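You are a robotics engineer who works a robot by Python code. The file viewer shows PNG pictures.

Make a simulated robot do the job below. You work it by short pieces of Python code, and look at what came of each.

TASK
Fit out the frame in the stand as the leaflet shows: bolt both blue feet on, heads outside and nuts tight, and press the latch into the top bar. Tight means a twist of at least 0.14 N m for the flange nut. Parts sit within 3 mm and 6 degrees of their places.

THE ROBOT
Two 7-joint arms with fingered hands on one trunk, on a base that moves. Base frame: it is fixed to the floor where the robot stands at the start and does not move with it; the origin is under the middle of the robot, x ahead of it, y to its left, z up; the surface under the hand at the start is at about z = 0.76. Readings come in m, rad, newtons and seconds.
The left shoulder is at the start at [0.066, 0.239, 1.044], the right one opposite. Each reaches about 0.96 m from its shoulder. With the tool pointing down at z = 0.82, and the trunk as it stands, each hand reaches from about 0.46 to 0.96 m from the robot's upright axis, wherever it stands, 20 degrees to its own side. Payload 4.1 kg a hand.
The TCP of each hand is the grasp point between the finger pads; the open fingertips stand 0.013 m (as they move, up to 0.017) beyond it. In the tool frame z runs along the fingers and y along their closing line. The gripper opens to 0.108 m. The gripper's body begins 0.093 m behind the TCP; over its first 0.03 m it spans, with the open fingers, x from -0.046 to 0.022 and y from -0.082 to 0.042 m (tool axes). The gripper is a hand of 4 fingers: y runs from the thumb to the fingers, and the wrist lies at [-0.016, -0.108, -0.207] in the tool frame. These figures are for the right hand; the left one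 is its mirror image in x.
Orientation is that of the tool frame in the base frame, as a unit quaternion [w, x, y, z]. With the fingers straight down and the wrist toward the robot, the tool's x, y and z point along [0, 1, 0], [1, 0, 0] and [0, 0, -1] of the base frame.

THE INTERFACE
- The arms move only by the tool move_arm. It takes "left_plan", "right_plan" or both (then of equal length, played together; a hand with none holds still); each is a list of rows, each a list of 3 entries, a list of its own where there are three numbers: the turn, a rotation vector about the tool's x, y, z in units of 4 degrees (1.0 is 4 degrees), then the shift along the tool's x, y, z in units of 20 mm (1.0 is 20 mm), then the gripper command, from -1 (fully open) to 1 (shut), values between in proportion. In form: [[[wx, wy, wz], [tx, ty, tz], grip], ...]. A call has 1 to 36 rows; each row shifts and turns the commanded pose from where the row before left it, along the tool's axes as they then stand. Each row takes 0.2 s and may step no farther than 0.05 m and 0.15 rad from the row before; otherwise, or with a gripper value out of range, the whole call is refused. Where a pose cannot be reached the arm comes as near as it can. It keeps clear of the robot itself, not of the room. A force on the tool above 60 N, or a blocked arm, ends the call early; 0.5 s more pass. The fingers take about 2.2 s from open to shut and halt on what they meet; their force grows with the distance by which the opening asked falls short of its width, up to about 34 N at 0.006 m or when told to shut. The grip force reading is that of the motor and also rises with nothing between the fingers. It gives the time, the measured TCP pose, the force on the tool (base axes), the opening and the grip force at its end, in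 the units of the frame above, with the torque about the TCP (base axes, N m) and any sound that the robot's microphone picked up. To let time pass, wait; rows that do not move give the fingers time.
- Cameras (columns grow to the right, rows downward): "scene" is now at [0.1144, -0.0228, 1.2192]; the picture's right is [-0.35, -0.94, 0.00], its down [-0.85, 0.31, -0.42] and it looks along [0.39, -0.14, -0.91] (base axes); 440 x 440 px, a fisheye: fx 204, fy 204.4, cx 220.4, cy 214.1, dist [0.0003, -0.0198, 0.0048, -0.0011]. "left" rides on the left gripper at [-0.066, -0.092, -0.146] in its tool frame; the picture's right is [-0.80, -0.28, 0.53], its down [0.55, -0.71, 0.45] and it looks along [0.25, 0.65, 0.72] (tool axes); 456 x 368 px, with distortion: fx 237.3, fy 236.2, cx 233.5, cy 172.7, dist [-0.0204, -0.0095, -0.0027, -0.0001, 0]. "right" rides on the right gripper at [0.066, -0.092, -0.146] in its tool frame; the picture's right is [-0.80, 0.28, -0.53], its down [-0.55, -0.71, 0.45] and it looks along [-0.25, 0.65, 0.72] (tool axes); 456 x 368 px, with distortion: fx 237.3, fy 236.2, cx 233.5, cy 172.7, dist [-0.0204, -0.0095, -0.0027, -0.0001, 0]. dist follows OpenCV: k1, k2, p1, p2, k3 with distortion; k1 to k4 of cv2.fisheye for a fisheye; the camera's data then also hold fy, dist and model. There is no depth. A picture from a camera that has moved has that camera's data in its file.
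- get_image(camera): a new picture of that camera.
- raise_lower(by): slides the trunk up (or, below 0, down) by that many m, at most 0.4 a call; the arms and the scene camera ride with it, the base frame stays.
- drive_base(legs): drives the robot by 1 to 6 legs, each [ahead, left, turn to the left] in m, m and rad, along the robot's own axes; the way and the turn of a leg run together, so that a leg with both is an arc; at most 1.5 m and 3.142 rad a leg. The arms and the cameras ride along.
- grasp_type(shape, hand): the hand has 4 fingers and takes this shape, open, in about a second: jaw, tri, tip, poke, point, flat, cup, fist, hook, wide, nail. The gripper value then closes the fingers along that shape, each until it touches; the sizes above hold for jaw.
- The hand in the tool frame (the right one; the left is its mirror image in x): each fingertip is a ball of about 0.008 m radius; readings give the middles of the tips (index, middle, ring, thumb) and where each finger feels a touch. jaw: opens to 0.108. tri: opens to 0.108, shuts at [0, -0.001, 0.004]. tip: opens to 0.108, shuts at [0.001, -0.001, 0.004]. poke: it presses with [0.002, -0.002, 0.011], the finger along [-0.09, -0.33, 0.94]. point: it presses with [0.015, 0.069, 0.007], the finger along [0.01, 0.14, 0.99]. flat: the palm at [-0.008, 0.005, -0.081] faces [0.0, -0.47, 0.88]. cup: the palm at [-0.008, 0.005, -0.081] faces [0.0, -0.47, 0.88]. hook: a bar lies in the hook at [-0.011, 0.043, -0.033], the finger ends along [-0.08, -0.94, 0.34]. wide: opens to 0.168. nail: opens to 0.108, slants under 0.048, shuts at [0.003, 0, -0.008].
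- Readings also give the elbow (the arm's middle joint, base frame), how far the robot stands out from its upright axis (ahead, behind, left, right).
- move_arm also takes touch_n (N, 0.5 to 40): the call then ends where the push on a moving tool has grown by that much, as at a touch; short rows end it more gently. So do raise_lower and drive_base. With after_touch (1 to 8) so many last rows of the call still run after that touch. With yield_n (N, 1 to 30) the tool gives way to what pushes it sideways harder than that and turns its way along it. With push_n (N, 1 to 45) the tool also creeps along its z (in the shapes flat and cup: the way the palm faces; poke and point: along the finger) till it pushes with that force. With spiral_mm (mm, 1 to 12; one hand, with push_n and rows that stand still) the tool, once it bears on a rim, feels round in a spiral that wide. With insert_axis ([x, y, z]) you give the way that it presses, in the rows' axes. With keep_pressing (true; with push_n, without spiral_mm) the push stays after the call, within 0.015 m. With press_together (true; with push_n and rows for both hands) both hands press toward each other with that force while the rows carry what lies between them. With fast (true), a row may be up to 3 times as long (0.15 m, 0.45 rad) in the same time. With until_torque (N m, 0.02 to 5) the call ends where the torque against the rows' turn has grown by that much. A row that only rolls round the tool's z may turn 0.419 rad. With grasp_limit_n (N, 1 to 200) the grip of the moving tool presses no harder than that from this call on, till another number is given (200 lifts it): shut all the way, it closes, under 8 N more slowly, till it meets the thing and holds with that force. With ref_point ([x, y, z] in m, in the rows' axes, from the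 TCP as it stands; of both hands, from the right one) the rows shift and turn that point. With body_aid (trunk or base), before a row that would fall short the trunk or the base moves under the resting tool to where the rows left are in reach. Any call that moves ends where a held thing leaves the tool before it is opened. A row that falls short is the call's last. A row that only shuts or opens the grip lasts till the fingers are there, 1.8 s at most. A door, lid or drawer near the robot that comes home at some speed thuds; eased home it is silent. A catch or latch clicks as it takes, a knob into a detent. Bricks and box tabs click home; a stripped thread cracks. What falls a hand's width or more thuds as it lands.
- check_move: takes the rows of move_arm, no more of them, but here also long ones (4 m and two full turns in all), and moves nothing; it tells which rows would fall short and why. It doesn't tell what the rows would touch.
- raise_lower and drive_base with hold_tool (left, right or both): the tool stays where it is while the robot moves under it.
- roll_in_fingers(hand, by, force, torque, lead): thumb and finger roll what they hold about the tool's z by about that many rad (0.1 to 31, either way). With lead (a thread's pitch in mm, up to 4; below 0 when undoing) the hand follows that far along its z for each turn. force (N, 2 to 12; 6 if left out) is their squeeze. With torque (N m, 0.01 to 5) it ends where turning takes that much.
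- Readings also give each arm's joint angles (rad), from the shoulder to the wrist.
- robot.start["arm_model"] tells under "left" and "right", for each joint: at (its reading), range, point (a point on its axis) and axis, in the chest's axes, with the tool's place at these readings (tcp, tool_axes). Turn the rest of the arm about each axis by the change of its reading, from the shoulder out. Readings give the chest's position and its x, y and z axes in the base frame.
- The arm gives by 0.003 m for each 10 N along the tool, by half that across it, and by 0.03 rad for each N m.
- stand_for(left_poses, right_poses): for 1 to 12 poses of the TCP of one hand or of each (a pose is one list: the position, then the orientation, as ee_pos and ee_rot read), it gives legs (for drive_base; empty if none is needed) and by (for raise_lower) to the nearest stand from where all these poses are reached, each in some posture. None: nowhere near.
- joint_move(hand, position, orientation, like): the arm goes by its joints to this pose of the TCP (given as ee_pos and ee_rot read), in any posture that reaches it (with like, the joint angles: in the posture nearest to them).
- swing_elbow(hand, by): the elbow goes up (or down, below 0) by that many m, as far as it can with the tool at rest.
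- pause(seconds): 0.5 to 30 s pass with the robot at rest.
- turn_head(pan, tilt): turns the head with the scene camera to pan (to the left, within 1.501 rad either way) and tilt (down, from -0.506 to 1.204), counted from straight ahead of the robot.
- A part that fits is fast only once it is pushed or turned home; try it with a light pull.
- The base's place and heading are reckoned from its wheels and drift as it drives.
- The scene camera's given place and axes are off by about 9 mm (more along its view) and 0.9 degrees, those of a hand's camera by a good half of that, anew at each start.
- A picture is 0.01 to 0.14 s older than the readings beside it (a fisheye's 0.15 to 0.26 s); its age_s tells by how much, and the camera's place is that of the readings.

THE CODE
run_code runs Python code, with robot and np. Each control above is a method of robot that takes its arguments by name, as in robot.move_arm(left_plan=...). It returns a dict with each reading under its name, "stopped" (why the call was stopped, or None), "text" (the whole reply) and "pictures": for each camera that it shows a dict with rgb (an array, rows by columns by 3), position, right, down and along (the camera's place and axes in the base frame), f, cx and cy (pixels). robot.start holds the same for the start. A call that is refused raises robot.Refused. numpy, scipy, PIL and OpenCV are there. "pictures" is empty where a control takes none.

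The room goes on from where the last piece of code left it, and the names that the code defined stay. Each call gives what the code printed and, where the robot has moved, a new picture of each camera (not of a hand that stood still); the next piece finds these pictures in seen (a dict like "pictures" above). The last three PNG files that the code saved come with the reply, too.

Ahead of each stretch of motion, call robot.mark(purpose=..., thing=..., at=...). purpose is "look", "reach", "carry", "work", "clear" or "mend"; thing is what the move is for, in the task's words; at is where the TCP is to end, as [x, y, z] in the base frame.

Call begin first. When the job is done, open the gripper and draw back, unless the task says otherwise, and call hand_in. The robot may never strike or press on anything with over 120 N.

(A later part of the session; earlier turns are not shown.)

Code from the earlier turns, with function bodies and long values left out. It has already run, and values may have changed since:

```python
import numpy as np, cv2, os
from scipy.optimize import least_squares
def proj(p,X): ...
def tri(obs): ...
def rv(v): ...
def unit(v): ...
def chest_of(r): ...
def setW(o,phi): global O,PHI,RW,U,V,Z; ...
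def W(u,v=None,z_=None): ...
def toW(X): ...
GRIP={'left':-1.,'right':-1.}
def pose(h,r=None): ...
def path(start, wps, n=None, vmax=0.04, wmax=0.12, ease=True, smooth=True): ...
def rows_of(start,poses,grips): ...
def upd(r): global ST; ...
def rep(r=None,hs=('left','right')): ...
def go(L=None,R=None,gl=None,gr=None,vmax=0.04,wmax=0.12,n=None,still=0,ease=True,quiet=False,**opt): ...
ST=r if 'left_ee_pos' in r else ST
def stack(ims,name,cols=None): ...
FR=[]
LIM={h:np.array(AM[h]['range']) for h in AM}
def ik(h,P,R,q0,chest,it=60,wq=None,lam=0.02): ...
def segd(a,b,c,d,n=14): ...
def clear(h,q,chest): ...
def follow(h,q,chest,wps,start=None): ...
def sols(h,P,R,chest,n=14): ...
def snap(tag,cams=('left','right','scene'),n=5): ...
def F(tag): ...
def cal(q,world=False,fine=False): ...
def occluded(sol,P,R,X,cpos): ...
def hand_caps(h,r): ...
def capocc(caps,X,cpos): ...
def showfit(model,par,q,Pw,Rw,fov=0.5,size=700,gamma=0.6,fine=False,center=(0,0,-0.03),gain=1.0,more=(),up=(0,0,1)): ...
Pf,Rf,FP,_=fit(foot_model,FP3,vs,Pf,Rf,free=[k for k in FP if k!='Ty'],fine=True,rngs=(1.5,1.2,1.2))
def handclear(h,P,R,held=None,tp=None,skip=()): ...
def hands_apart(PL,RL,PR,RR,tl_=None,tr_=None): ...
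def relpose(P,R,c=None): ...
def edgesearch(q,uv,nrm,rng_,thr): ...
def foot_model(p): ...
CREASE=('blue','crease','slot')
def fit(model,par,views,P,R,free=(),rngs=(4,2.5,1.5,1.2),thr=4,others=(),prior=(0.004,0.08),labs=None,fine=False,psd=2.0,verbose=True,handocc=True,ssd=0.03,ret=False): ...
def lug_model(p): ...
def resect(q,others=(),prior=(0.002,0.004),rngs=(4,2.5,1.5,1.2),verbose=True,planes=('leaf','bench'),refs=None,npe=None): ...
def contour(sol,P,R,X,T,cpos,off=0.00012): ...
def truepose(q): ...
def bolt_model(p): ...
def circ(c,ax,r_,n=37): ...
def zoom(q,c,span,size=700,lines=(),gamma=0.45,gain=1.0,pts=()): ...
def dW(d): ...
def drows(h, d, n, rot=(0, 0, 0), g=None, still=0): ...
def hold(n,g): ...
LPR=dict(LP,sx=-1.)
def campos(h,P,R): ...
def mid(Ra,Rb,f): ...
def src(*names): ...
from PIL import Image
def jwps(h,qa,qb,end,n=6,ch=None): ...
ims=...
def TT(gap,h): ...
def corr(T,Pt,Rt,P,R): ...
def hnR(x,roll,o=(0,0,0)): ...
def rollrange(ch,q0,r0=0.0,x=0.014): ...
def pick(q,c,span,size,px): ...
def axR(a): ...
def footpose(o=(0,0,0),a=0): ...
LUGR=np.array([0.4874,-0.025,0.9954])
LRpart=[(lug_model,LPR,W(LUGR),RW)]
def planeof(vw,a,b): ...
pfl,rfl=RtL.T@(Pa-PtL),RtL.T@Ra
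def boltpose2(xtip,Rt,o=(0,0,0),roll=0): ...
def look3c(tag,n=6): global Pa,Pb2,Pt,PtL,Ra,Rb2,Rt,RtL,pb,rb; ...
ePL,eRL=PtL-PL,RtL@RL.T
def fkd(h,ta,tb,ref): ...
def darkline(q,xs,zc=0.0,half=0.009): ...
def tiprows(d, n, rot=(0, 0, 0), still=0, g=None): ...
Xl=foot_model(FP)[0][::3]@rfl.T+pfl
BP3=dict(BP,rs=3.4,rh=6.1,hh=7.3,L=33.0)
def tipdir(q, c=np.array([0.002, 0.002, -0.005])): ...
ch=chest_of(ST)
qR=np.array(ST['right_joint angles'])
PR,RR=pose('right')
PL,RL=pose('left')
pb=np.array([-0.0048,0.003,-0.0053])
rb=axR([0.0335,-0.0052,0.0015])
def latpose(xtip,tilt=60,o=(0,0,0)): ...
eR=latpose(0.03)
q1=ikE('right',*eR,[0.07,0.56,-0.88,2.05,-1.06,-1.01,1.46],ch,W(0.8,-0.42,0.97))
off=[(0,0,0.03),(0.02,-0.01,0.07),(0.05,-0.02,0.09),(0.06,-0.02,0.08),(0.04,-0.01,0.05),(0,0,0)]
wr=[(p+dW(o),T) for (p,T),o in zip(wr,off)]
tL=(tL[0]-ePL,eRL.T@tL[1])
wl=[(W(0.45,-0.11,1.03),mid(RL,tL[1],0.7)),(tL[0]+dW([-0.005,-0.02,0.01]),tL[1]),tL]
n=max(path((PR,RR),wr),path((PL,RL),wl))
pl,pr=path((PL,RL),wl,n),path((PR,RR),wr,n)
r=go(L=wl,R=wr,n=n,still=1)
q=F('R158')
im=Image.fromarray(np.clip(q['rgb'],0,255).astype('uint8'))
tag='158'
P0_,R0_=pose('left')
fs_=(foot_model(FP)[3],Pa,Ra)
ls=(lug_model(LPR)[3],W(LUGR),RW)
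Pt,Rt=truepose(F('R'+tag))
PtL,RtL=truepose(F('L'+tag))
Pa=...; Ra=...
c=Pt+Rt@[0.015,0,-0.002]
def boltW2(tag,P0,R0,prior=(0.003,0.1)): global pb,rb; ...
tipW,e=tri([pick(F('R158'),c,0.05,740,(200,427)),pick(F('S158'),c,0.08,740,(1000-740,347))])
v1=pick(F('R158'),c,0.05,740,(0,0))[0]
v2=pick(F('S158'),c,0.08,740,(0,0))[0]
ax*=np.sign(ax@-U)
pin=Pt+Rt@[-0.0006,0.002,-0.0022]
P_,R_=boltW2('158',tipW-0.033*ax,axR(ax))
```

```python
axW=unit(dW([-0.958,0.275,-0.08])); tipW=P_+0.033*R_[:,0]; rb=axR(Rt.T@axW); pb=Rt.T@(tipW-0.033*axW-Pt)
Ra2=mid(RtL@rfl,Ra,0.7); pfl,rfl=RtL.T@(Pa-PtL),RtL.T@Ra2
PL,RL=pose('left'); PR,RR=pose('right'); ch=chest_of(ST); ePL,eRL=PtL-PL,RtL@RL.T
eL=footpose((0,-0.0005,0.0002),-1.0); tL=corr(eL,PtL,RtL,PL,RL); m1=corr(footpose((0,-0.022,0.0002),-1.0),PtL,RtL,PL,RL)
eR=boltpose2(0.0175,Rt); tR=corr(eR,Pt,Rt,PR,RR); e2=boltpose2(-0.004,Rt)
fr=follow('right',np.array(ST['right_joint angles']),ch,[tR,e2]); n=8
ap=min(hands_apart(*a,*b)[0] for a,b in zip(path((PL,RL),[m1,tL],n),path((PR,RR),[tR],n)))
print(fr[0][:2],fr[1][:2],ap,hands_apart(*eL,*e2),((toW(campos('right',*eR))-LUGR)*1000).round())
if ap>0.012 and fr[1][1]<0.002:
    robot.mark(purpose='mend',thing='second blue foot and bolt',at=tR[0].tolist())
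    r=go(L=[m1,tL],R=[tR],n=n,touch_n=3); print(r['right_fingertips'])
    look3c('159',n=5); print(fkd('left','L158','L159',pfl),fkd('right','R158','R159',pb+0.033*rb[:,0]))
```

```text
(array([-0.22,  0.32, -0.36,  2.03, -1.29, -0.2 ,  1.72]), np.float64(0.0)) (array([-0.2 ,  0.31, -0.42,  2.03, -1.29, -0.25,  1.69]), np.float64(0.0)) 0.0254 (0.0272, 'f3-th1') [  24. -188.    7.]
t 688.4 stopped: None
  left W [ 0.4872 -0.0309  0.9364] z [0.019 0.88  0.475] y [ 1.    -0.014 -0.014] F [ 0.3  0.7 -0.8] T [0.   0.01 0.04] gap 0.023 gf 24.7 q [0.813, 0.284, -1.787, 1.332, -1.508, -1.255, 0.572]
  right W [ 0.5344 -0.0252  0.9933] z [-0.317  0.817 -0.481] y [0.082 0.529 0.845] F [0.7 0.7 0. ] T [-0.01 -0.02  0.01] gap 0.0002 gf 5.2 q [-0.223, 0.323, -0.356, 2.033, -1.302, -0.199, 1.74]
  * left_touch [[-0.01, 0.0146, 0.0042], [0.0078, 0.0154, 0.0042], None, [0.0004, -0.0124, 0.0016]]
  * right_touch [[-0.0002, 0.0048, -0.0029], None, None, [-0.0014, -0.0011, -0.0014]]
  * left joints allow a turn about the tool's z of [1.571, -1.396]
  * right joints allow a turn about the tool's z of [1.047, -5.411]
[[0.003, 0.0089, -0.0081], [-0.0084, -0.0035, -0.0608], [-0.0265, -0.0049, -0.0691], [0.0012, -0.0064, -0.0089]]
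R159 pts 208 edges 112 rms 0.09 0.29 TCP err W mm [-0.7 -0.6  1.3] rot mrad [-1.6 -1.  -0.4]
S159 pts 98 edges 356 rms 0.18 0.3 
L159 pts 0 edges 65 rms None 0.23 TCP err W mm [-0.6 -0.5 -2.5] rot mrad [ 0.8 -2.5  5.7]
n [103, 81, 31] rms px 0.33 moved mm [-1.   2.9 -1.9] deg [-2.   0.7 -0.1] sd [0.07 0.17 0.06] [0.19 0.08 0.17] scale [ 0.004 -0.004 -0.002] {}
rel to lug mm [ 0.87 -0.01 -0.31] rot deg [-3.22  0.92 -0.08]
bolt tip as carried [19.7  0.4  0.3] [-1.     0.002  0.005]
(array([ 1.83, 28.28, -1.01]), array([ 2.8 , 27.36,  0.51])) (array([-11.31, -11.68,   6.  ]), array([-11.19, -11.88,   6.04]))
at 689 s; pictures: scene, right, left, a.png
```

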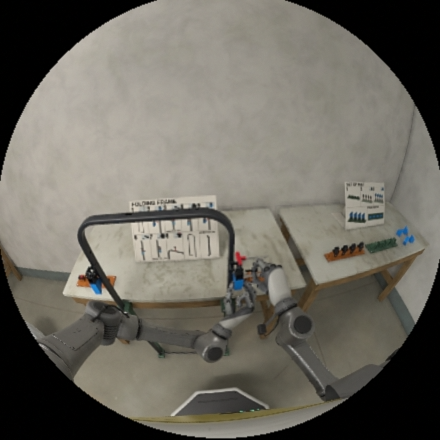

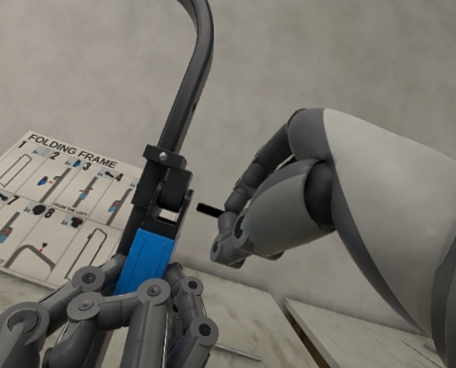

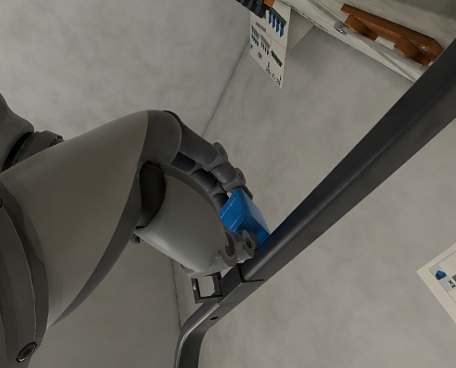

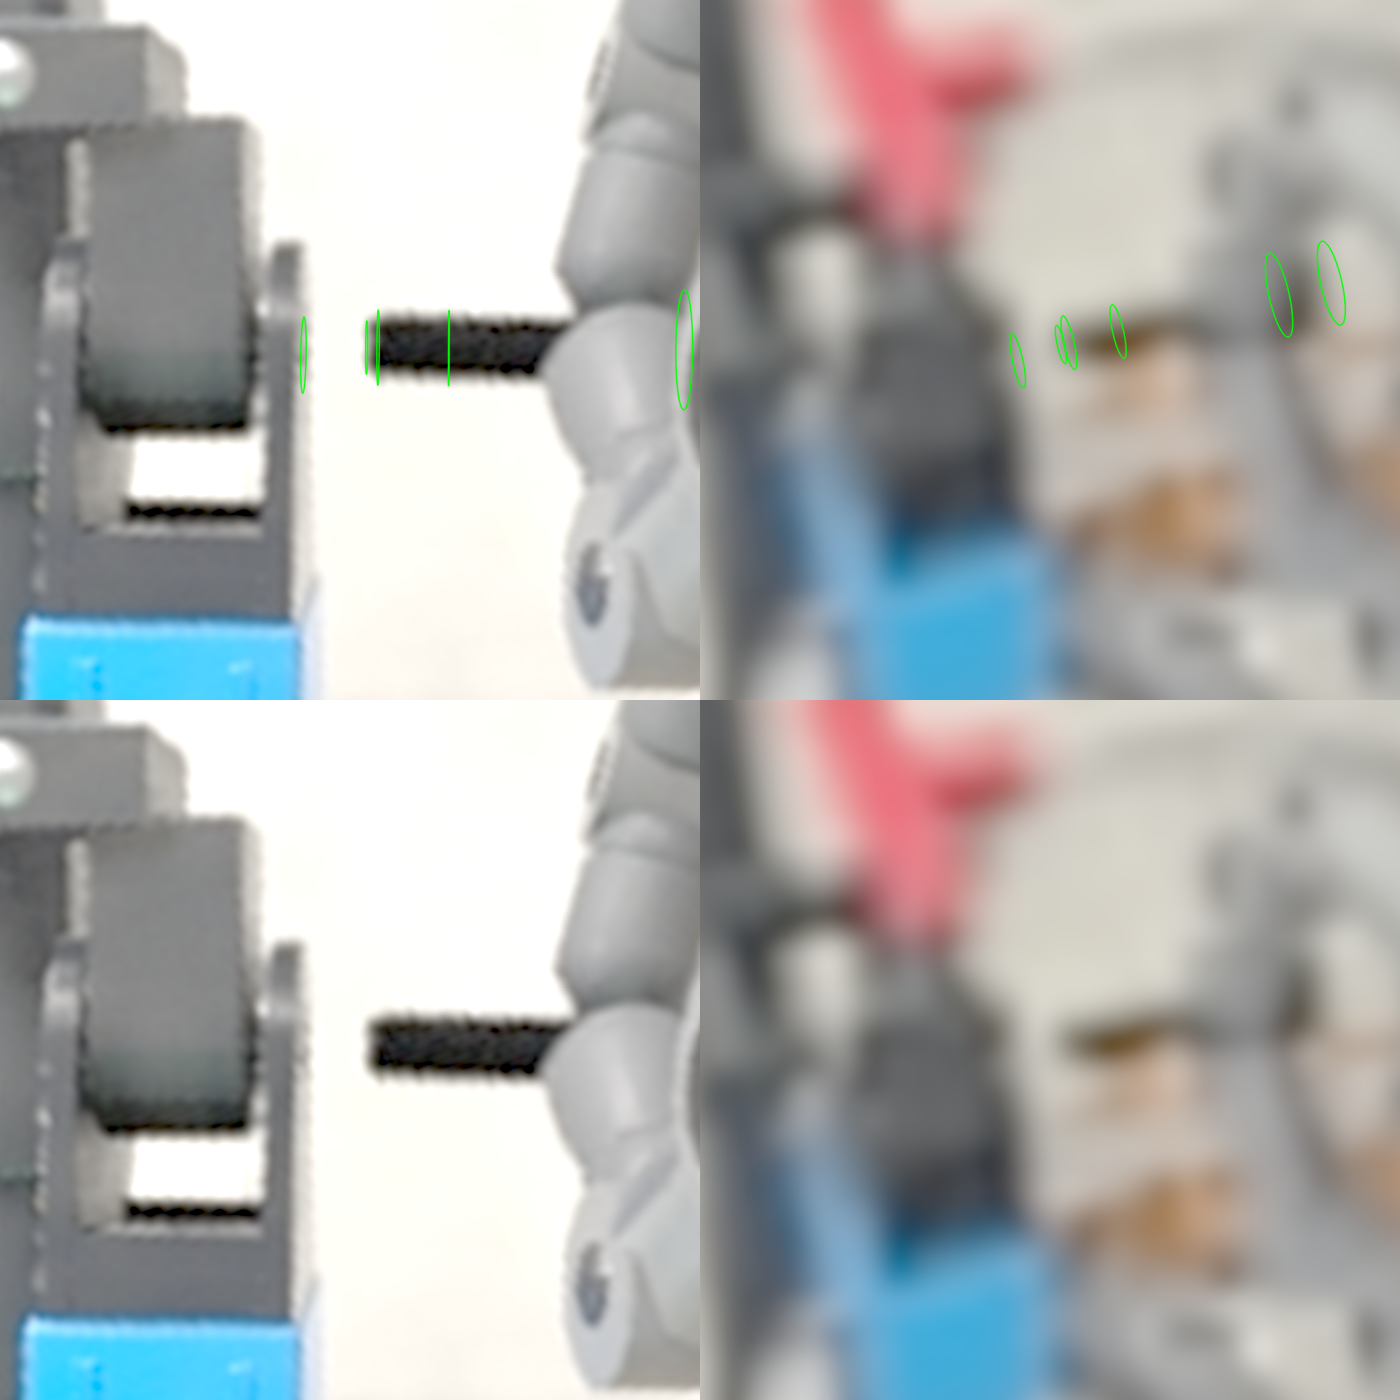

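```python
def left_v(tag,u_,z_,p_):
    q=dict(F('L'+tag)); X,T,lab,sol=lug_model(LPR); Xw=X@RW.T+W(LUGR); Tw=T@RW.T; e=q['e'].copy()
    for rg in(2.5,1.5,1.2):
        q['e']=e; c=cal(q,fine=True); uv=proj(c,Xw); d=proj(c,Xw+Tw*1e-4)-uv; L=np.linalg.norm(d,axis=1); nrm=np.c_[-d[:,1],d[:,0]]/L[:,None]
        ok=(L>0.35*np.median(L))&(uv.min(1)>3)&(uv[:,0]<452)&(uv[:,1]<364)&(contour(sol,W(LUGR),RW,Xw,Tw,c['position'])|np.isin(lab,CREASE))&~occluded(sol,W(LUGR),RW,Xw,c['position'])
        ok&=~capocc(hand_caps('left',q['st']),Xw,c['position']); ii=np.where(ok)[0]; s,f,g=edgesearch(q,uv[ii],nrm[ii],rg,4)
        XX,M,N,w=Xw[ii[f]],uv[ii[f]]+s[f,None]*nrm[ii][f],nrm[ii][f],np.minimum(1,np.sqrt(g[f]/15))
        def hole(x): q['e']=x; P,R=truepose(q); return toW(P+R@p_)-LUGR
        def res(x):
            h=hole(x); o=np.sum((proj(cal(q,fine=True),XX)-M)*N,1)*w/0.3; o=o/(1+(o/(rg*1.3))**2)**0.42
            return np.r_[o,x[:3]/0.005,x[3:]/0.003,(h[0]-u_/1000)/0.0006,(h[2]-z_/1000)/0.0001]
        s_=least_squares(res,e,x_scale=[1e-3]*3+[3e-3]*3); e=s_.x
    return (hole(e)*1000).round(2),len(XX),round(s_.cost,1)
P5,R5=truepose(F('L135')); p135=R5.T@(W(LUGR+np.array([-0.94,-28.61,-1.35])/1000)-P5)
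for tag,u_,z_,note in(('136',0.17,-0.65,'v=1.8'),('137',-0.3,-1.0,'v=0'),('138',0.48,0.34,'v=0'),('139',0.5,0.44,'v=0'),('145',0.7,0.6,'v=0.8'),('158',-1.1,1.07,'v=-30.25?'),('159',0.87,-0.31,'?')): print(tag,note,left_v(tag,u_,z_,p135))
P_,R_,_,ob=fit(foot_model,FP,[(F('R159'),None),(F('S159'),None)],W(LUGR+[0.0008,-0.001,0]),RW@rv(np.radians([-1.0,0.9,0])),fine=True,prior=(0.002,0.004),ssd=0.003,others=[ls],rngs=(2,1.5,1.2)); relpose(P_,R_,LUGR)
print(darkline(F('S159'),np.arange(0.022,0.036,0.003),0.0003,0.012))
```

```text
136 v=1.8 (array([ 0.84,  1.67, -0.66]), 59, np.float64(15.7))
137 v=0 (array([-0.15, -0.91, -1.  ]), 62, np.float64(19.2))
138 v=0 (array([0.47, 0.49, 0.33]), 58, np.float64(13.9))
139 v=0 (array([0.4 , 0.54, 0.43]), 61, np.float64(16.4))
145 v=0.8 (array([0.3 , 0.86, 0.6 ]), 59, np.float64(17.7))
158 v=-30.25? (array([ -1.48, -30.29,   1.06]), 78, np.float64(23.4))
159 ? (array([ 0.26, -1.99, -0.32]), 62, np.float64(15.6))
n [95, 78] rms px 0.32 moved mm [-0.1  2.6 -0.3] deg [ 0.   0.2 -0. ] sd [0.11 0.35 0.1 ] [0.22 0.11 0.15] scale [0.003 0.   ] {}
rel to lug mm [ 0.73  1.58 -0.27] rot deg [-0.95  1.13 -0.05]
[-0.85, -1.47, -1.84, -1.56, -1.15]
at 689 s; pictures: none, as the robot has not moved
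```

```python
robot.mark(purpose='carry',thing='bolt into the right foot',at=[float(x) for x in pose('right')[0]+dW([-0.004,0,0])])
r=upd(robot.move_arm(left_plan=drows('left',[-0.0003,0.002,0.0004],3,still=1),right_plan=tiprows([-0.004,0.0001,-0.0002],3,still=1),touch_n=3)); rep(r)
look3c('160',n=3)
print(left_v('160',0.5,0.0,p135))
print(fkd('left','159','160',None) if False else '')
```

```text
t 690.0 stopped: None
  left W [ 0.4887 -0.0274  0.9366] z [0.019 0.88  0.475] y [ 1.    -0.014 -0.014] F [ 0.2  0.3 -0.7] T [ 0.02  0.03 -0.02] gap 0.023 gf 25.3 q [0.815, 0.283, -1.785, 1.325, -1.508, -1.251, 0.578]
  right W [ 0.5297 -0.0241  0.9937] z [-0.317  0.817 -0.481] y [0.082 0.529 0.845] F [-0.1 -0.4  0.5] T [-0.03  0.02  0.03] gap 0.0 gf 4.5 q [-0.22, 0.321, -0.372, 2.037, -1.295, -0.215, 1.726]
  * left_touch [[-0.0099, 0.0154, 0.0039], [0.0093, 0.015, 0.0041], None, [-0.0002, -0.0125, 0.0018]]
  * right_touch [[-0.0003, 0.0053, -0.0026], None, None, [-0.0016, -0.0007, -0.0025]]
  * left joints allow a turn about the tool's z of [1.571, -1.396]
  * right joints allow a turn about the tool's z of [1.047, -5.411]
R160 pts 224 edges 120 rms 0.11 0.3 TCP err W mm [-0.2 -1.7  1.4] rot mrad [-1.  -1.6 -0.6]
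S160 pts 96 edges 357 rms 0.2 0.3 
L160 pts 0 edges 64 rms None 0.2 TCP err W mm [-1.7 -1.6 -4.2] rot mrad [-0.7 -0.8  5. ]
n [67, 66, 31] rms px 0.3 moved mm [ 0.   1.1 -1.7] deg [0.5 0.3 0. ] sd [0.08 0.16 0.07] [0.19 0.08 0.27] scale [-0.001 -0.001 -0.   ] {}
rel to lug mm [3.29 1.65 0.06] rot deg [-0.74  0.61  0.1 ]
bolt tip as carried [15.4  0.5  0.8] [-1.     0.002  0.004]
(array([ 1.02,  1.28, -0.02]), 60, np.float64(16.5))
at 690 s; pictures: scene, right, a.png
```

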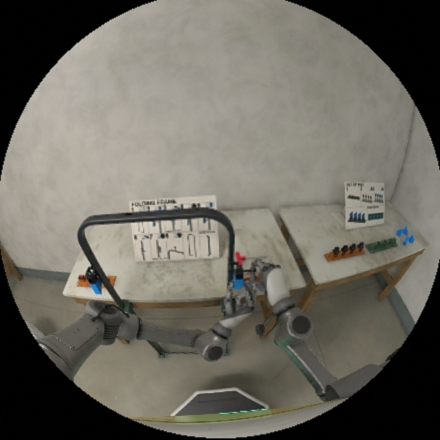

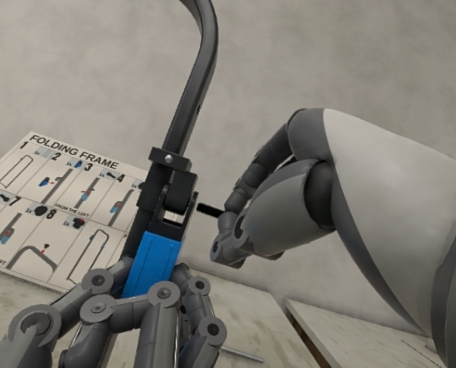

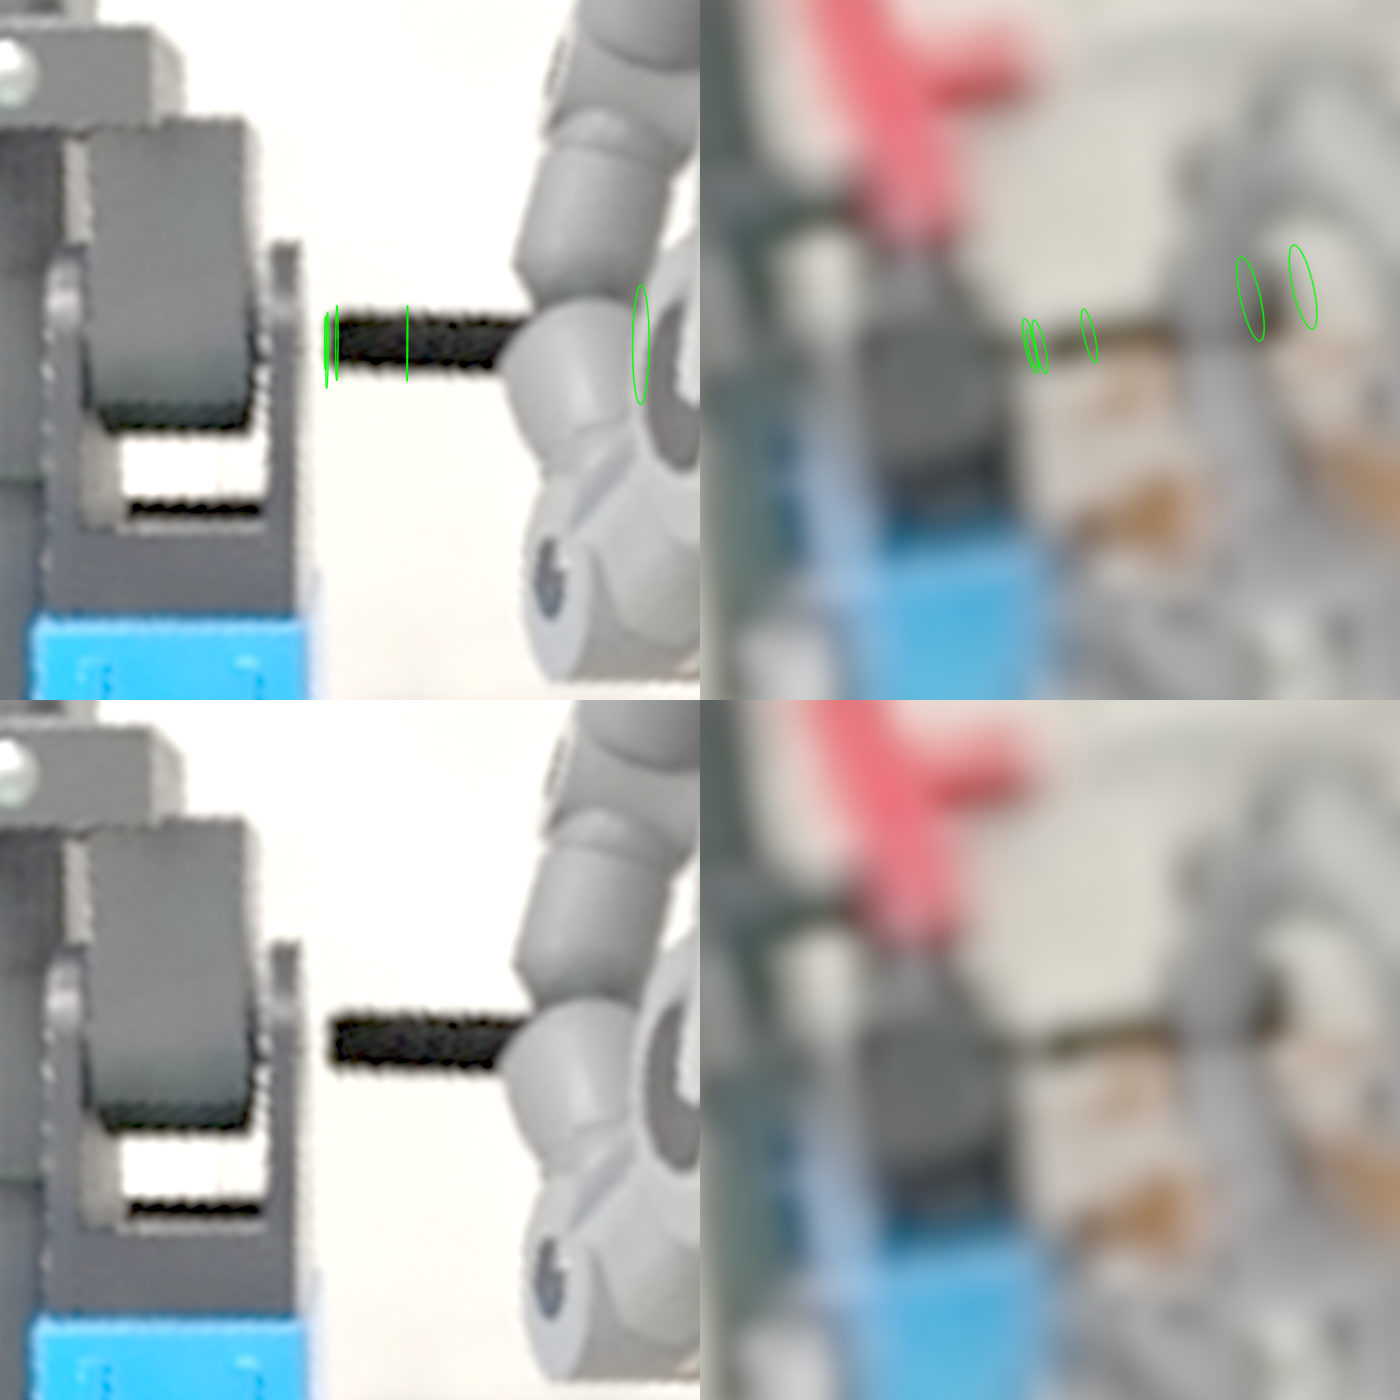

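```python
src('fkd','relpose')
for h,ref in(('left',pfl),('right',pb+0.033*rb[:,0])):
    try: print(h,fkd(h,'159','160',ref))
    except Exception as e: print('err',e)
ls=(lug_model(LPR)[3],W(LUGR),RW)
for v0 in(-1,0,1,2):
    Pa_,Ra_,_,ob=fit(foot_model,FP,[(F(c_+'160'),None) for c_ in'RSL'],W(LUGR+[0.0012,v0/1000,0.0]),Ra,fine=True,prior=(0.0015,0.02),ssd=0.005,others=[ls],rngs=(2,1.5,1.2)); relpose(Pa_,Ra_,LUGR)
for u_ in (0.5,1.2):
  print(left_v('160',u_,0.0,p135),left_v('159',u_,-0.3,p135))
```

```text
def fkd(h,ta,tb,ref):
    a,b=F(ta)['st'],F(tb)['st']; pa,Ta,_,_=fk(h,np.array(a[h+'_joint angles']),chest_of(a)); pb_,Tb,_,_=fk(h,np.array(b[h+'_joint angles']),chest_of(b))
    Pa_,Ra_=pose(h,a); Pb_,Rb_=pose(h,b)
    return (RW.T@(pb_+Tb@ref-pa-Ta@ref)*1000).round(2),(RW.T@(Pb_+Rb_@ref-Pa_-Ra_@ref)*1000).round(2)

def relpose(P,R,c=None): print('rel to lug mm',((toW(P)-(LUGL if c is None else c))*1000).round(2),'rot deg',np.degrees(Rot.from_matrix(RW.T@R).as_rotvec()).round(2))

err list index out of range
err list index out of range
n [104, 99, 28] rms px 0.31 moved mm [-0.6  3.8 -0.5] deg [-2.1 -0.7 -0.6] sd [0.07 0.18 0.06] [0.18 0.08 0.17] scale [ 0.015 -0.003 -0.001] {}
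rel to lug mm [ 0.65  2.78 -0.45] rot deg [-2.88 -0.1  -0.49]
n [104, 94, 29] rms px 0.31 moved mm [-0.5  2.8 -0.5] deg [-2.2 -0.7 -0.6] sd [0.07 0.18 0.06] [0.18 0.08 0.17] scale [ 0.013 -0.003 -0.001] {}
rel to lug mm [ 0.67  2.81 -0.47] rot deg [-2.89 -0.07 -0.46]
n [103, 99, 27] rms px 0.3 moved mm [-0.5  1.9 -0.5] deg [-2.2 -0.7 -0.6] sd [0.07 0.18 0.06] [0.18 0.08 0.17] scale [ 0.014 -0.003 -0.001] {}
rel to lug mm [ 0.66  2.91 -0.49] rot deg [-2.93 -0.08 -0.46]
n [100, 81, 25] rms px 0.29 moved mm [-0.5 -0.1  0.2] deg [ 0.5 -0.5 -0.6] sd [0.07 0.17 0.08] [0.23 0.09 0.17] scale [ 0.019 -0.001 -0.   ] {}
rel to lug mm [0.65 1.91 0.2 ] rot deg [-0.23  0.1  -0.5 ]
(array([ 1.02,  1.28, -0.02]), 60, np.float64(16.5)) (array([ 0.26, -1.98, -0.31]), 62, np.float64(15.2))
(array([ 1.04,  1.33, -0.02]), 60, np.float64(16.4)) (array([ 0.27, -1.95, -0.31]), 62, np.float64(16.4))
at 690 s; pictures: none, as the robot has not moved
```

```python
for h,ref in(('left',pfl),('right',pb+0.033*rb[:,0])):
    print(h,fkd(h,'R159','R160',ref))
print([k for k in FR.keys()][-60:] if 'FR' in globals() else None)
c=W(LUGR+[0,0,0])
ims=[]
for t in('159','160'):
    ims+= [zoom(F('L'+t),c,0.07,size=480,gain=1.6),zoom(F('S'+t),c,0.09,size=480,gain=1.4),zoom(F('R'+t),c,0.07,size=480,gain=1.4)]
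stack(ims,'/tmp/a.png',3)
```

```text
left (array([ 0.4 ,  2.81, -0.53]), array([1.43, 3.51, 0.2 ]))
right (array([-4.89, -0.74,  0.93]), array([-4.77,  1.14,  0.4 ]))
Traceback (most recent call last):
  File "code356", line 3, in <module>
    print([k for k in FR.keys()][-60:] if 'FR' in globals() else None)
                      ^^^^^^^
AttributeError: 'list' object has no attribute 'keys'
at 690 s; pictures: none, as the robot has not moved
```

```python
c=W(LUGR+[0,0,0])
ims=[]
for t in('159','160'):
    ims+= [zoom(F('L'+t),c,0.07,size=480,gain=1.6),zoom(F('S'+t),c,0.09,size=480,gain=1.4),zoom(F('R'+t),c,0.07,size=480,gain=1.4)]
stack(ims,'/tmp/a.png',3)
```

```text
at 690 s; pictures: a.png
```

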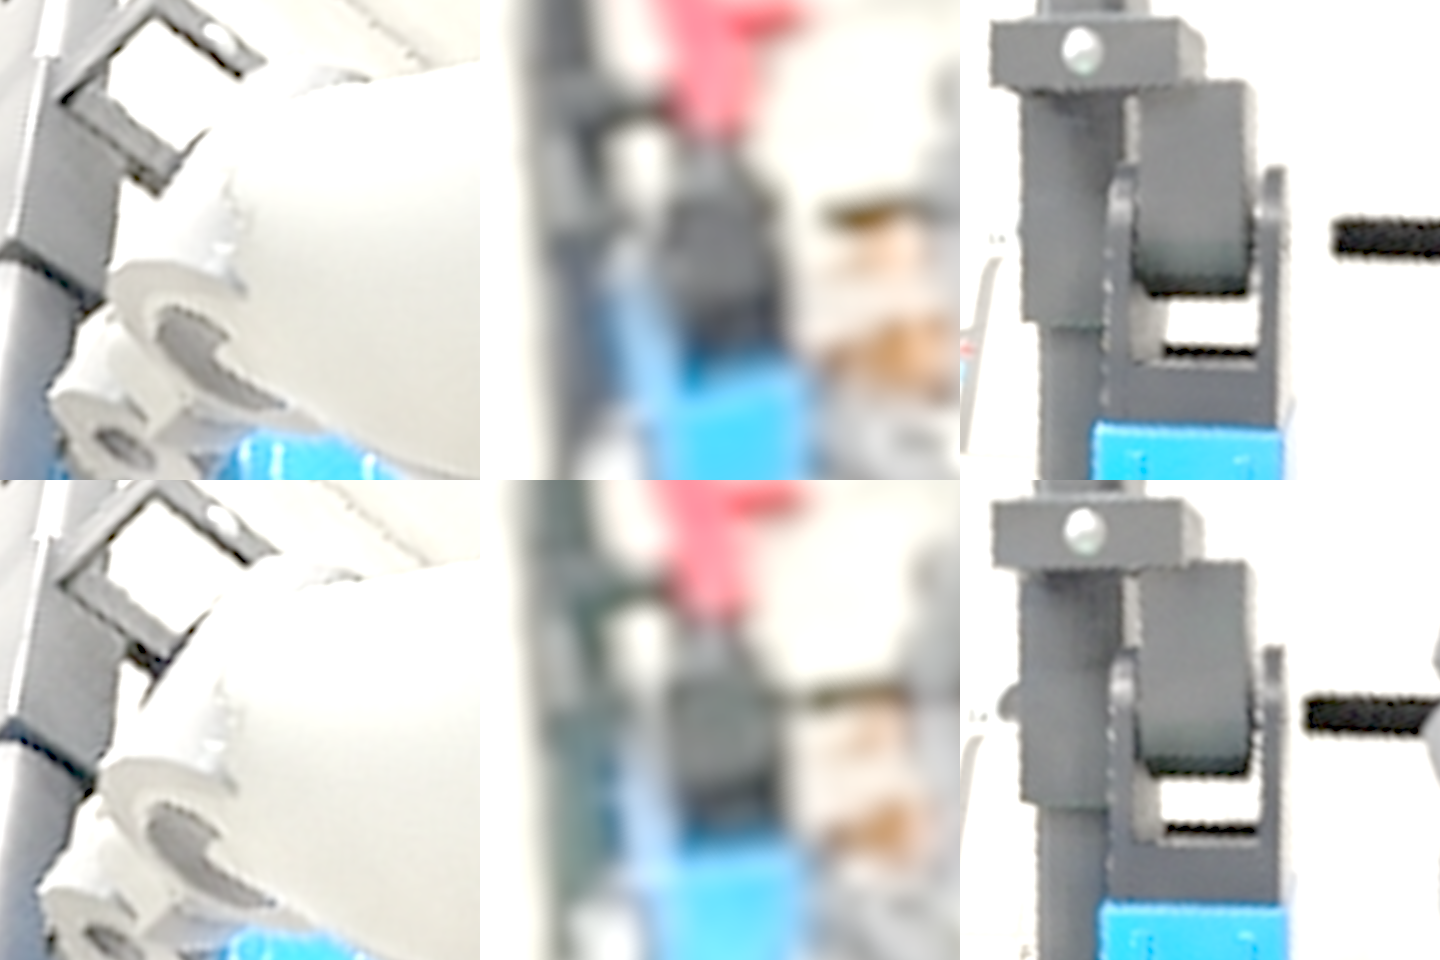

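```python
robot.mark(purpose='work',thing='bolt into the right foot',at=[float(x) for x in pose('right')[0]+dW([-0.018,0,0])])
gL=GRIP['left']; gR=GRIP['right']
lp=drows('left',[0,-0.0008,0.0002],1)+hold(9,gL)
P,R=pose('right'); 
ps=[(P+dW([-0.001,0,-0.0005]),R)]+[(P+dW([-0.001-0.002*k,0,-0.0005]),R) for k in range(1,10)]
rp=rows_of((P,R),ps,[gR]*10)
r=upd(robot.move_arm(left_plan=lp,right_plan=rp,touch_n=2)); rep(r)
snap('161',n=3)
for h,ref in(('left',pfl),('right',pb+0.033*rb[:,0])):
    print(h,fkd(h,'R160','R161',ref))
for c_ in 'RS': resect(F(c_+'161'))
c=W(LUGR+[0.012,0,0])
stack([zoom(F('R161'),c,0.08,size=700,gain=1.4),zoom(F('S161'),c,0.1,size=700,gain=1.2)],'/tmp/a.png',2)
```

```text
t 692.1 stopped: stopped in row 8 (left hand): the force on the tool changed by as much as was asked; the commanded pose now lies on the row's line, as far along as the tool got
  left W [ 0.4864 -0.0279  0.9356] z [0.019 0.88  0.475] y [ 1.    -0.013 -0.015] F [ 0.5 -0.8 -1.7] T [0.   0.07 0.04] gap 0.023 gf 24.5 q [0.815, 0.286, -1.785, 1.33, -1.508, -1.251, 0.574]
  right W [ 0.5185 -0.0241  0.9933] z [-0.319  0.816 -0.482] y [0.08  0.53  0.844] F [-0.6 -0.2  0.6] T [ 0.03 -0.01  0.01] gap 0.0007 gf 5.1 q [-0.209, 0.309, -0.398, 2.035, -1.29, -0.237, 1.702]
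  * left_touch [[-0.0102, 0.0148, 0.004], [0.0102, 0.0145, 0.0037], None, [-0.0007, -0.0118, 0.0018]]
  * right_touch [[-0.0013, 0.0051, -0.0029], None, None, [-0.0013, -0.0009, -0.0028]]
  * left joints allow a turn about the tool's z of [1.396, -1.396]
  * right joints allow a turn about the tool's z of [0.873, -5.585]
  * stopped in row 8 (left hand) the force on the tool changed by as much as was asked; the commanded pose now lies on the row's line, as far along as the tool got
left (array([-0.85, -0.47,  0.54]), array([-2.19, -0.57, -1.  ]))
right (array([-10.83,   1.05,   0.59]), array([-11.17,  -0.03,  -0.43]))
R161 pts 251 edges 167 rms 0.12 0.25 TCP err W mm [-0.5 -0.6  2. ] rot mrad [ 0.4 -1.2 -2. ]
S161 pts 96 edges 360 rms 0.15 0.29
at 692 s; pictures: scene, right, a.png
```

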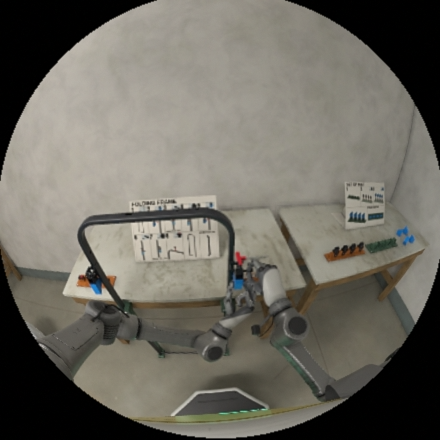

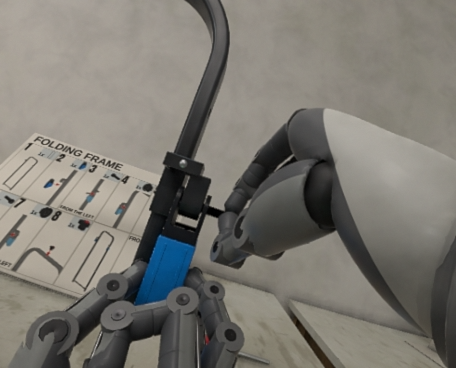

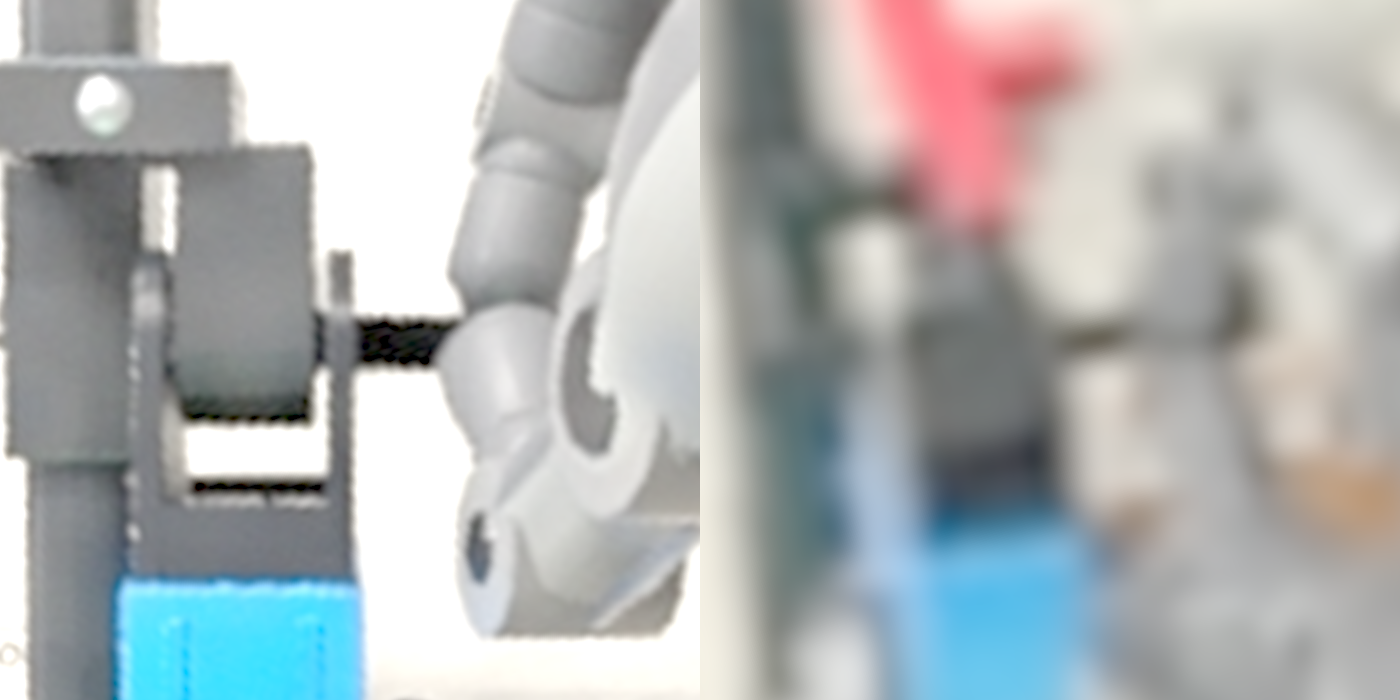

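```python
r=upd(robot.move_arm(right_plan=tiprows([-0.008,0,0],4,still=1),touch_n=3)); rep(r)
snap('162',n=3)
for h,ref in(('left',pfl),('right',pb+0.033*rb[:,0])):
    print(h,fkd(h,'R161','R162',ref))
for c_ in 'RS': resect(F(c_+'162'))
c=W(LUGR+[0.012,0,0])
stack([zoom(F('R162'),c,0.08,size=700,gain=1.4),zoom(F('S162'),c,0.1,size=700,gain=1.2)],'/tmp/a.png',2)
```

```text
t 696.5 stopped: None
  left W [ 0.4859 -0.0279  0.9353] z [0.017 0.879 0.477] y [ 1.    -0.014 -0.011] F [-0.9 -0.9 -1. ] T [-0.02 -0.02 -0.01] gap 0.0228 gf 24.8 q [0.815, 0.286, -1.785, 1.33, -1.508, -1.253, 0.576]
  right W [ 0.511  -0.0241  0.9933] z [-0.318  0.816 -0.482] y [0.082 0.53  0.844] F [0.6 0.4 1.8] T [0.01 0.02 0.04] gap 0.0001 gf 5.2 q [-0.206, 0.293, -0.412, 2.03, -1.297, -0.244, 1.691]
  * left_touch [[-0.0101, 0.0156, 0.0038], [0.0094, 0.0149, 0.0044], None, [0.0004, -0.0118, 0.0014]]
  * right_touch [[0.0005, 0.0065, -0.0032], None, None, [-0.0019, -0.0014, -0.0016]]
  * right joints allow a turn about the tool's z of [0.873, -5.585]
left (array([-0.53, -0.07,  0.39]), array([-0.75, -0.14, -0.29]))
right (array([-8.37, -0.3 , -1.13]), array([-7.51,  0.04,  0.03]))
R162 pts 245 edges 144 rms 0.1 0.24 TCP err W mm [-0.5 -0.9  0.8] rot mrad [ 1.1 -1.5 -1.3]
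S162 pts 97 edges 355 rms 0.17 0.28
at 697 s; pictures: scene, right, a.png
```

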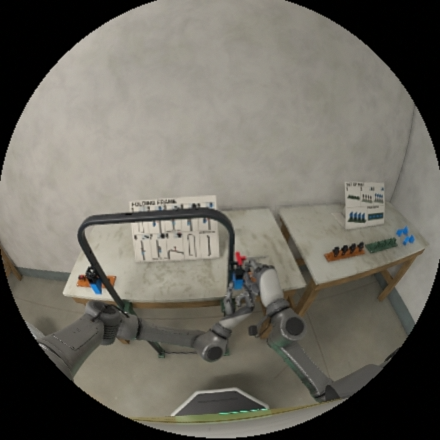

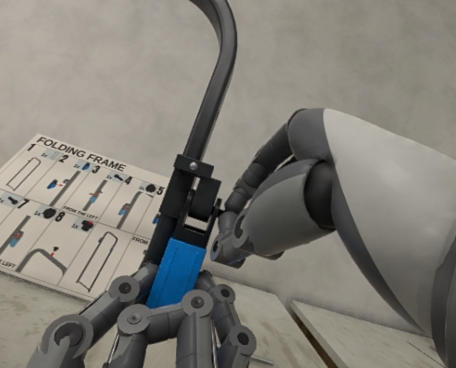

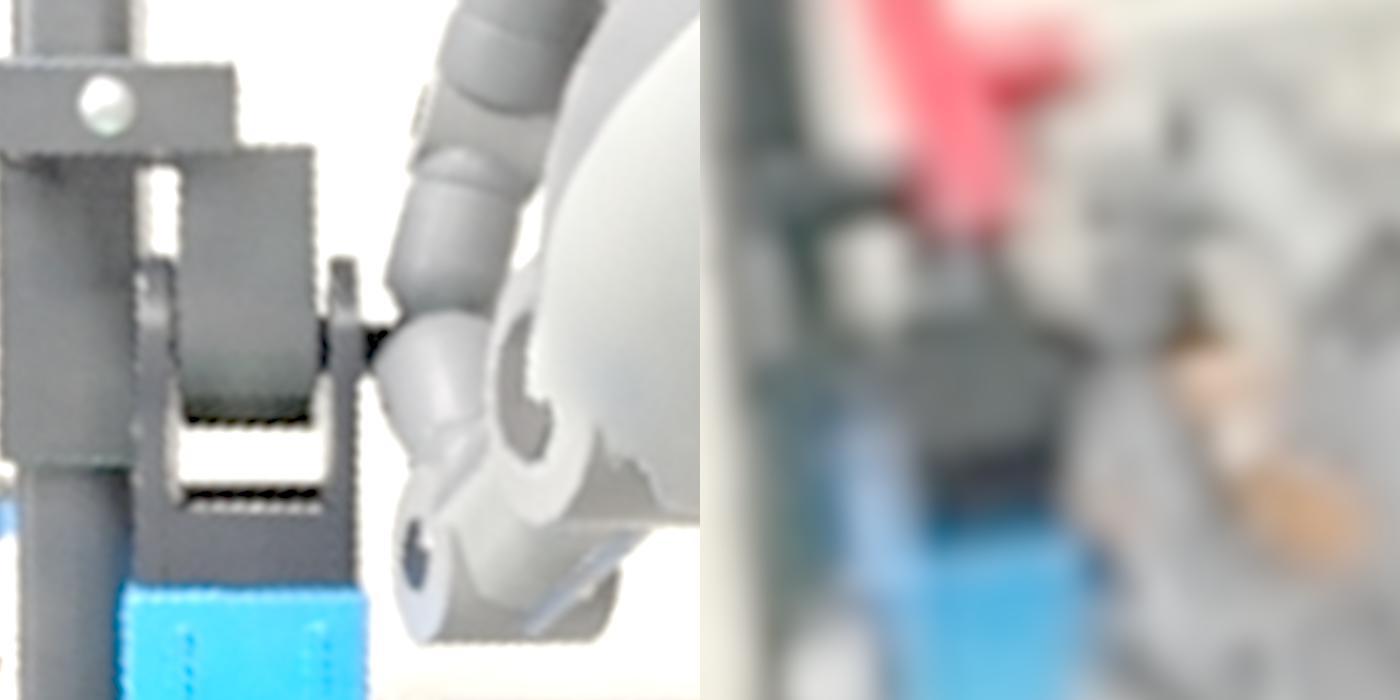

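```python
ch=chest_of(ST); q0=np.array(ST['right_joint angles']); P,R=pose('right')
print(LIM['right'].round(2).tolist(), ST['chest position'])
for roll in(-0.6,-1.0,-1.5,-2.0):
    Pe,Re=hnR(0.052,roll)
    w1=(P-R[:,2]*0.012+dW([0.008,0,0]),mid(R,Re,0.1))
    q=q0.copy(); out=[]
    for Pp,Rp in path((P,R),[w1,(Pe,Re)],12,ease=False):
        q2,e=ik('right',Pp,Rp,q,ch,25); out.append((round(np.abs(q2-q).max(),2),round(e*1000,1))); q=q2
    print(roll,q.round(2),out,clear('right',q,ch)[:2])
    print('   ',rollrange(ch,q,roll,0.02))
    for s in sols('right',Pe,Re,ch,10)[:4]: print('      ',s[1:5])
```

```text
[[-1.15, 2.97], [-0.4, 2.57], [-2.57, 2.57], [0.03, 2.51], [-2.86, 2.86], [-2.01, 2.01], [-3.0, 3.0]] [0.8376, 0.3328, 1.2823]
-0.6 [ 0.05  0.49 -0.31  1.52 -0.47  0.87  2.11] [(np.float64(0.11), np.float64(0.1)), (np.float64(0.1), np.float64(0.1)), (np.float64(0.1), np.float64(0.1)), (np.float64(0.1), np.float64(0.0)), (np.float64(0.1), np.float64(0.0)), (np.float64(0.1), np.float64(0.0)), (np.float64(0.09), np.float64(0.0)), (np.float64(0.09), np.float64(0.0)), (np.float64(0.09), np.float64(0.0)), (np.float64(0.09), np.float64(0.0)), (np.float64(0.09), np.float64(0.0)), (np.float64(0.09), np.float64(0.0))] (np.float64(0.095), 'wr-lugR')
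    [(-2.4, np.float64(0.19), [0.5, 0.4, -0.4, 0.9, -0.6, 2.0, 0.5]), (0.9, np.float64(0.19), [0.7, 1.3, -1.4, 2.1, 0.4, 0.0, 3.0])]
       (np.float64(0.58), np.float64(0.095), 'wr-lugR', array([ 0.71,  1.09, -1.39,  1.47, -2.28, -1.08, -1.75]))
       (np.float64(0.71), np.float64(0.095), 'wr-lugR', array([ 0.02,  0.33,  0.13,  1.79,  2.15, -0.99, -0.4 ]))
       (np.float64(0.5), np.float64(0.095), 'wr-lugR', array([ 0.03,  0.49, -0.01,  1.76,  2.36, -0.86, -0.54]))
       (np.float64(0.5), np.float64(0.095), 'wr-lugR', array([ 0.05,  0.1 ,  0.34,  1.81,  1.92, -1.21, -0.28]))
-1.0 [ 0.13  0.34 -0.16  1.31 -0.56  1.24  1.83] [(np.float64(0.18), np.float64(0.1)), (np.float64(0.2), np.float64(0.1)), (np.float64(0.14), np.float64(0.0)), (np.float64(0.12), np.float64(0.0)), (np.float64(0.11), np.float64(0.0)), (np.float64(0.11), np.float64(0.0)), (np.float64(0.1), np.float64(0.0)), (np.float64(0.1), np.float64(0.0)), (np.float64(0.1), np.float64(0.0)), (np.float64(0.1), np.float64(0.0)), (np.float64(0.1), np.float64(0.0)), (np.float64(0.11), np.float64(0.0))] (np.float64(0.093), 'wr-lugR')
    [(-2.35, np.float64(0.19), [0.5, 0.4, -0.3, 0.9, -0.7, 2.0, 0.6]), (0.5, np.float64(0.23), [0.3, 1.1, -1.0, 2.0, -0.1, 0.1, 3.0])]
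       (np.float64(0.48), np.float64(0.093), 'wr-lugR', array([ 0.11,  0.32,  0.15,  1.58,  2.38, -1.23, -0.9 ]))
       (np.float64(0.5), np.float64(0.093), 'wr-lugR', array([ 0.12,  0.31,  0.17,  1.58,  2.36, -1.24, -0.89]))
       (np.float64(0.57), np.float64(0.093), 'wr-lugR', array([ 0.86,  0.98, -1.63,  1.28, -2.23, -1.44, -2.05]))
       (np.float64(0.54), np.float64(0.093), 'wr-lugR', array([ 0.12,  0.28,  0.2 ,  1.59,  2.33, -1.27, -0.86]))
-1.5 [ 0.28  0.29 -0.11  1.08 -0.59  1.62  1.41] [(np.float64(0.38), np.float64(0.1)), (np.float64(0.21), np.float64(0.0)), (np.float64(0.15), np.float64(0.1)), (np.float64(0.13), np.float64(0.0)), (np.float64(0.13), np.float64(0.0)), (np.float64(0.12), np.float64(0.0)), (np.float64(0.12), np.float64(0.0)), (np.float64(0.12), np.float64(0.0)), (np.float64(0.12), np.float64(0.0)), (np.float64(0.13), np.float64(0.0)), (np.float64(0.13), np.float64(0.0)), (np.float64(0.13), np.float64(0.0))] (np.float64(0.083), 'wr-bench')
    [(-2.1, np.float64(0.14), [0.4, 0.3, -0.1, 0.9, -0.7, 1.9, 0.9]), (0.45, np.float64(0.24), [0.3, 1.1, -0.9, 2.0, -0.2, 0.1, 3.0])]
       (np.float64(0.52), np.float64(0.083), 'wr-bench', array([ 0.54,  0.83, -1.2 ,  1.3 ,  0.39,  1.49,  0.75]))
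       (np.float64(0.55), np.float64(0.083), 'wr-bench', array([ 0.38,  0.68, -0.82,  1.23,  0.07,  1.46,  0.99]))
       (np.float64(0.49), np.float64(0.083), 'wr-bench', array([ 0.62,  0.87, -1.35,  1.33,  0.49,  1.52,  0.67]))
       (np.float64(0.46), np.float64(0.083), 'wr-bench', array([ 0.67,  0.89, -1.45,  1.34,  0.55,  1.55,  0.62]))
-2.0 [ 0.43  0.31 -0.12  0.9  -0.67  1.94  0.97] [(np.float64(0.51), np.float64(0.1)), (np.float64(0.2), np.float64(0.0)), (np.float64(0.17), np.float64(0.1)), (np.float64(0.15), np.float64(0.0)), (np.float64(0.15), np.float64(0.0)), (np.float64(0.14), np.float64(0.0)), (np.float64(0.14), np.float64(0.0)), (np.float64(0.14), np.float64(0.0)), (np.float64(0.14), np.float64(0.0)), (np.float64(0.14), np.float64(0.0)), (np.float64(0.15), np.float64(0.0)), (np.float64(0.15), np.float64(0.1))] (np.float64(0.089), 'wr-bench')
    [(-2.6, np.float64(0.2), [0.6, 0.5, -0.5, 0.9, -0.6, 2.0, 0.3]), (0.4, np.float64(0.19), [0.2, 1.0, -0.9, 1.9, -0.2, 0.1, 3.0])]
       (np.float64(0.12), np.float64(0.089), 'wr-bench', array([ 0.87,  0.82, -1.34,  0.96, -2.74, -1.84, -2.59]))
       (np.float64(0.06), np.float64(0.089), 'wr-bench', array([ 0.41,  0.27,  0.29,  1.2 ,  2.39, -1.95, -1.71]))
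       (np.float64(0.25), np.float64(0.089), 'wr-bench', array([ 0.52,  0.66, -0.88,  1.03, -0.05,  1.76,  0.6 ]))
       (np.float64(0.22), np.float64(0.089), 'wr-bench', array([ 0.47,  0.57, -0.68,  0.99, -0.21,  1.79,  0.71]))
at 697 s; pictures: none, as the robot has not moved
```

```python
P,R=pose('right'); Pe,Re=hnR(0.047,-0.8)
# correction: reading -> true (from the last resection)
Ptr,Rtr=truepose(F('R162')); eR_=Ptr-P; print('err',RW.T@eR_*1000)
Pe=Pe-eR_
w1=(P-R[:,2]*0.018+dW([0.002,0,0]),mid(R,Re,0.06)); w2=(Pe+dW([0.008,-0.012,0.006]),mid(R,Re,0.6))
go_=1-2*0.03/0.108
ps=[(P,R)]*3+path((P,R),[w1],2,ease=False)+path(w1,[w2],6,ease=False)+path(w2,[(Pe,Re)],5,ease=False)
gs=[go_]*10+[0.6,0.8,1,1,1,1]
ba,bb=W(LUGR+[0.014,0,0]),W(LUGR+[0.0367,0,-0.001]); ha=W(LUGR+[0.0295,0,-0.001])
for (Pp,Rp),g in zip(ps,gs):
    gap=(1-g)/2*0.108; t=[np.array([0.003,gap/2+0.008,-0.007]),np.array([0.001,-gap/2-0.008,-0.008])]
    d=[min(segd(Pp+eR_+Rp@x,Pp+eR_+Rp@(x+[0,0.01*np.sign(x[1]),-0.03]),ba,bb)-0.0035,segd(Pp+eR_+Rp@x,Pp+eR_+Rp@(x+[0,0.01*np.sign(x[1]),-0.03]),ha,bb-U*0.0)-0.0062)-0.009 for x in t]
    print(np.round(d,4),hands_apart(*pose('left'),Pp,Rp,tr_=TT(gap,'right')))
rows163=rows_of((P,R),ps,gs)
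```

```text
err [-0.5301 -0.8741  0.8108]
[0.0093 0.0102] (0.0035, 'f3-th1')
[0.0093 0.0102] (0.0035, 'f3-th1')
[0.0093 0.0102] (0.0035, 'f3-th1')
[0.0123 0.0135] (0.0103, 'f3-th1')
[0.0177 0.0192] (0.0173, 'f3-th1')
[0.0167 0.0187] (0.0175, 'f3-th1')
[0.0162 0.0184] (0.018, 'f3-th1')
[0.0164 0.0188] (0.0188, 'f3-th1')
[0.0173 0.0198] (0.0198, 'f3-th1')
[0.0188 0.0213] (0.021, 'f3-th1')
[0.0185 0.0209] (0.0254, 'f3-th1')
[0.0138 0.0156] (0.0275, 'f3-th1')
[0.0096 0.0109] (0.0296, 'f3-th1')
[0.0074 0.0085] (0.0281, 'f3-th1')
[0.0055 0.0064] (0.0265, 'f3-th1')
[0.0041 0.0046] (0.025, 'f3-th1')
at 697 s; pictures: none, as the robot has not moved
```

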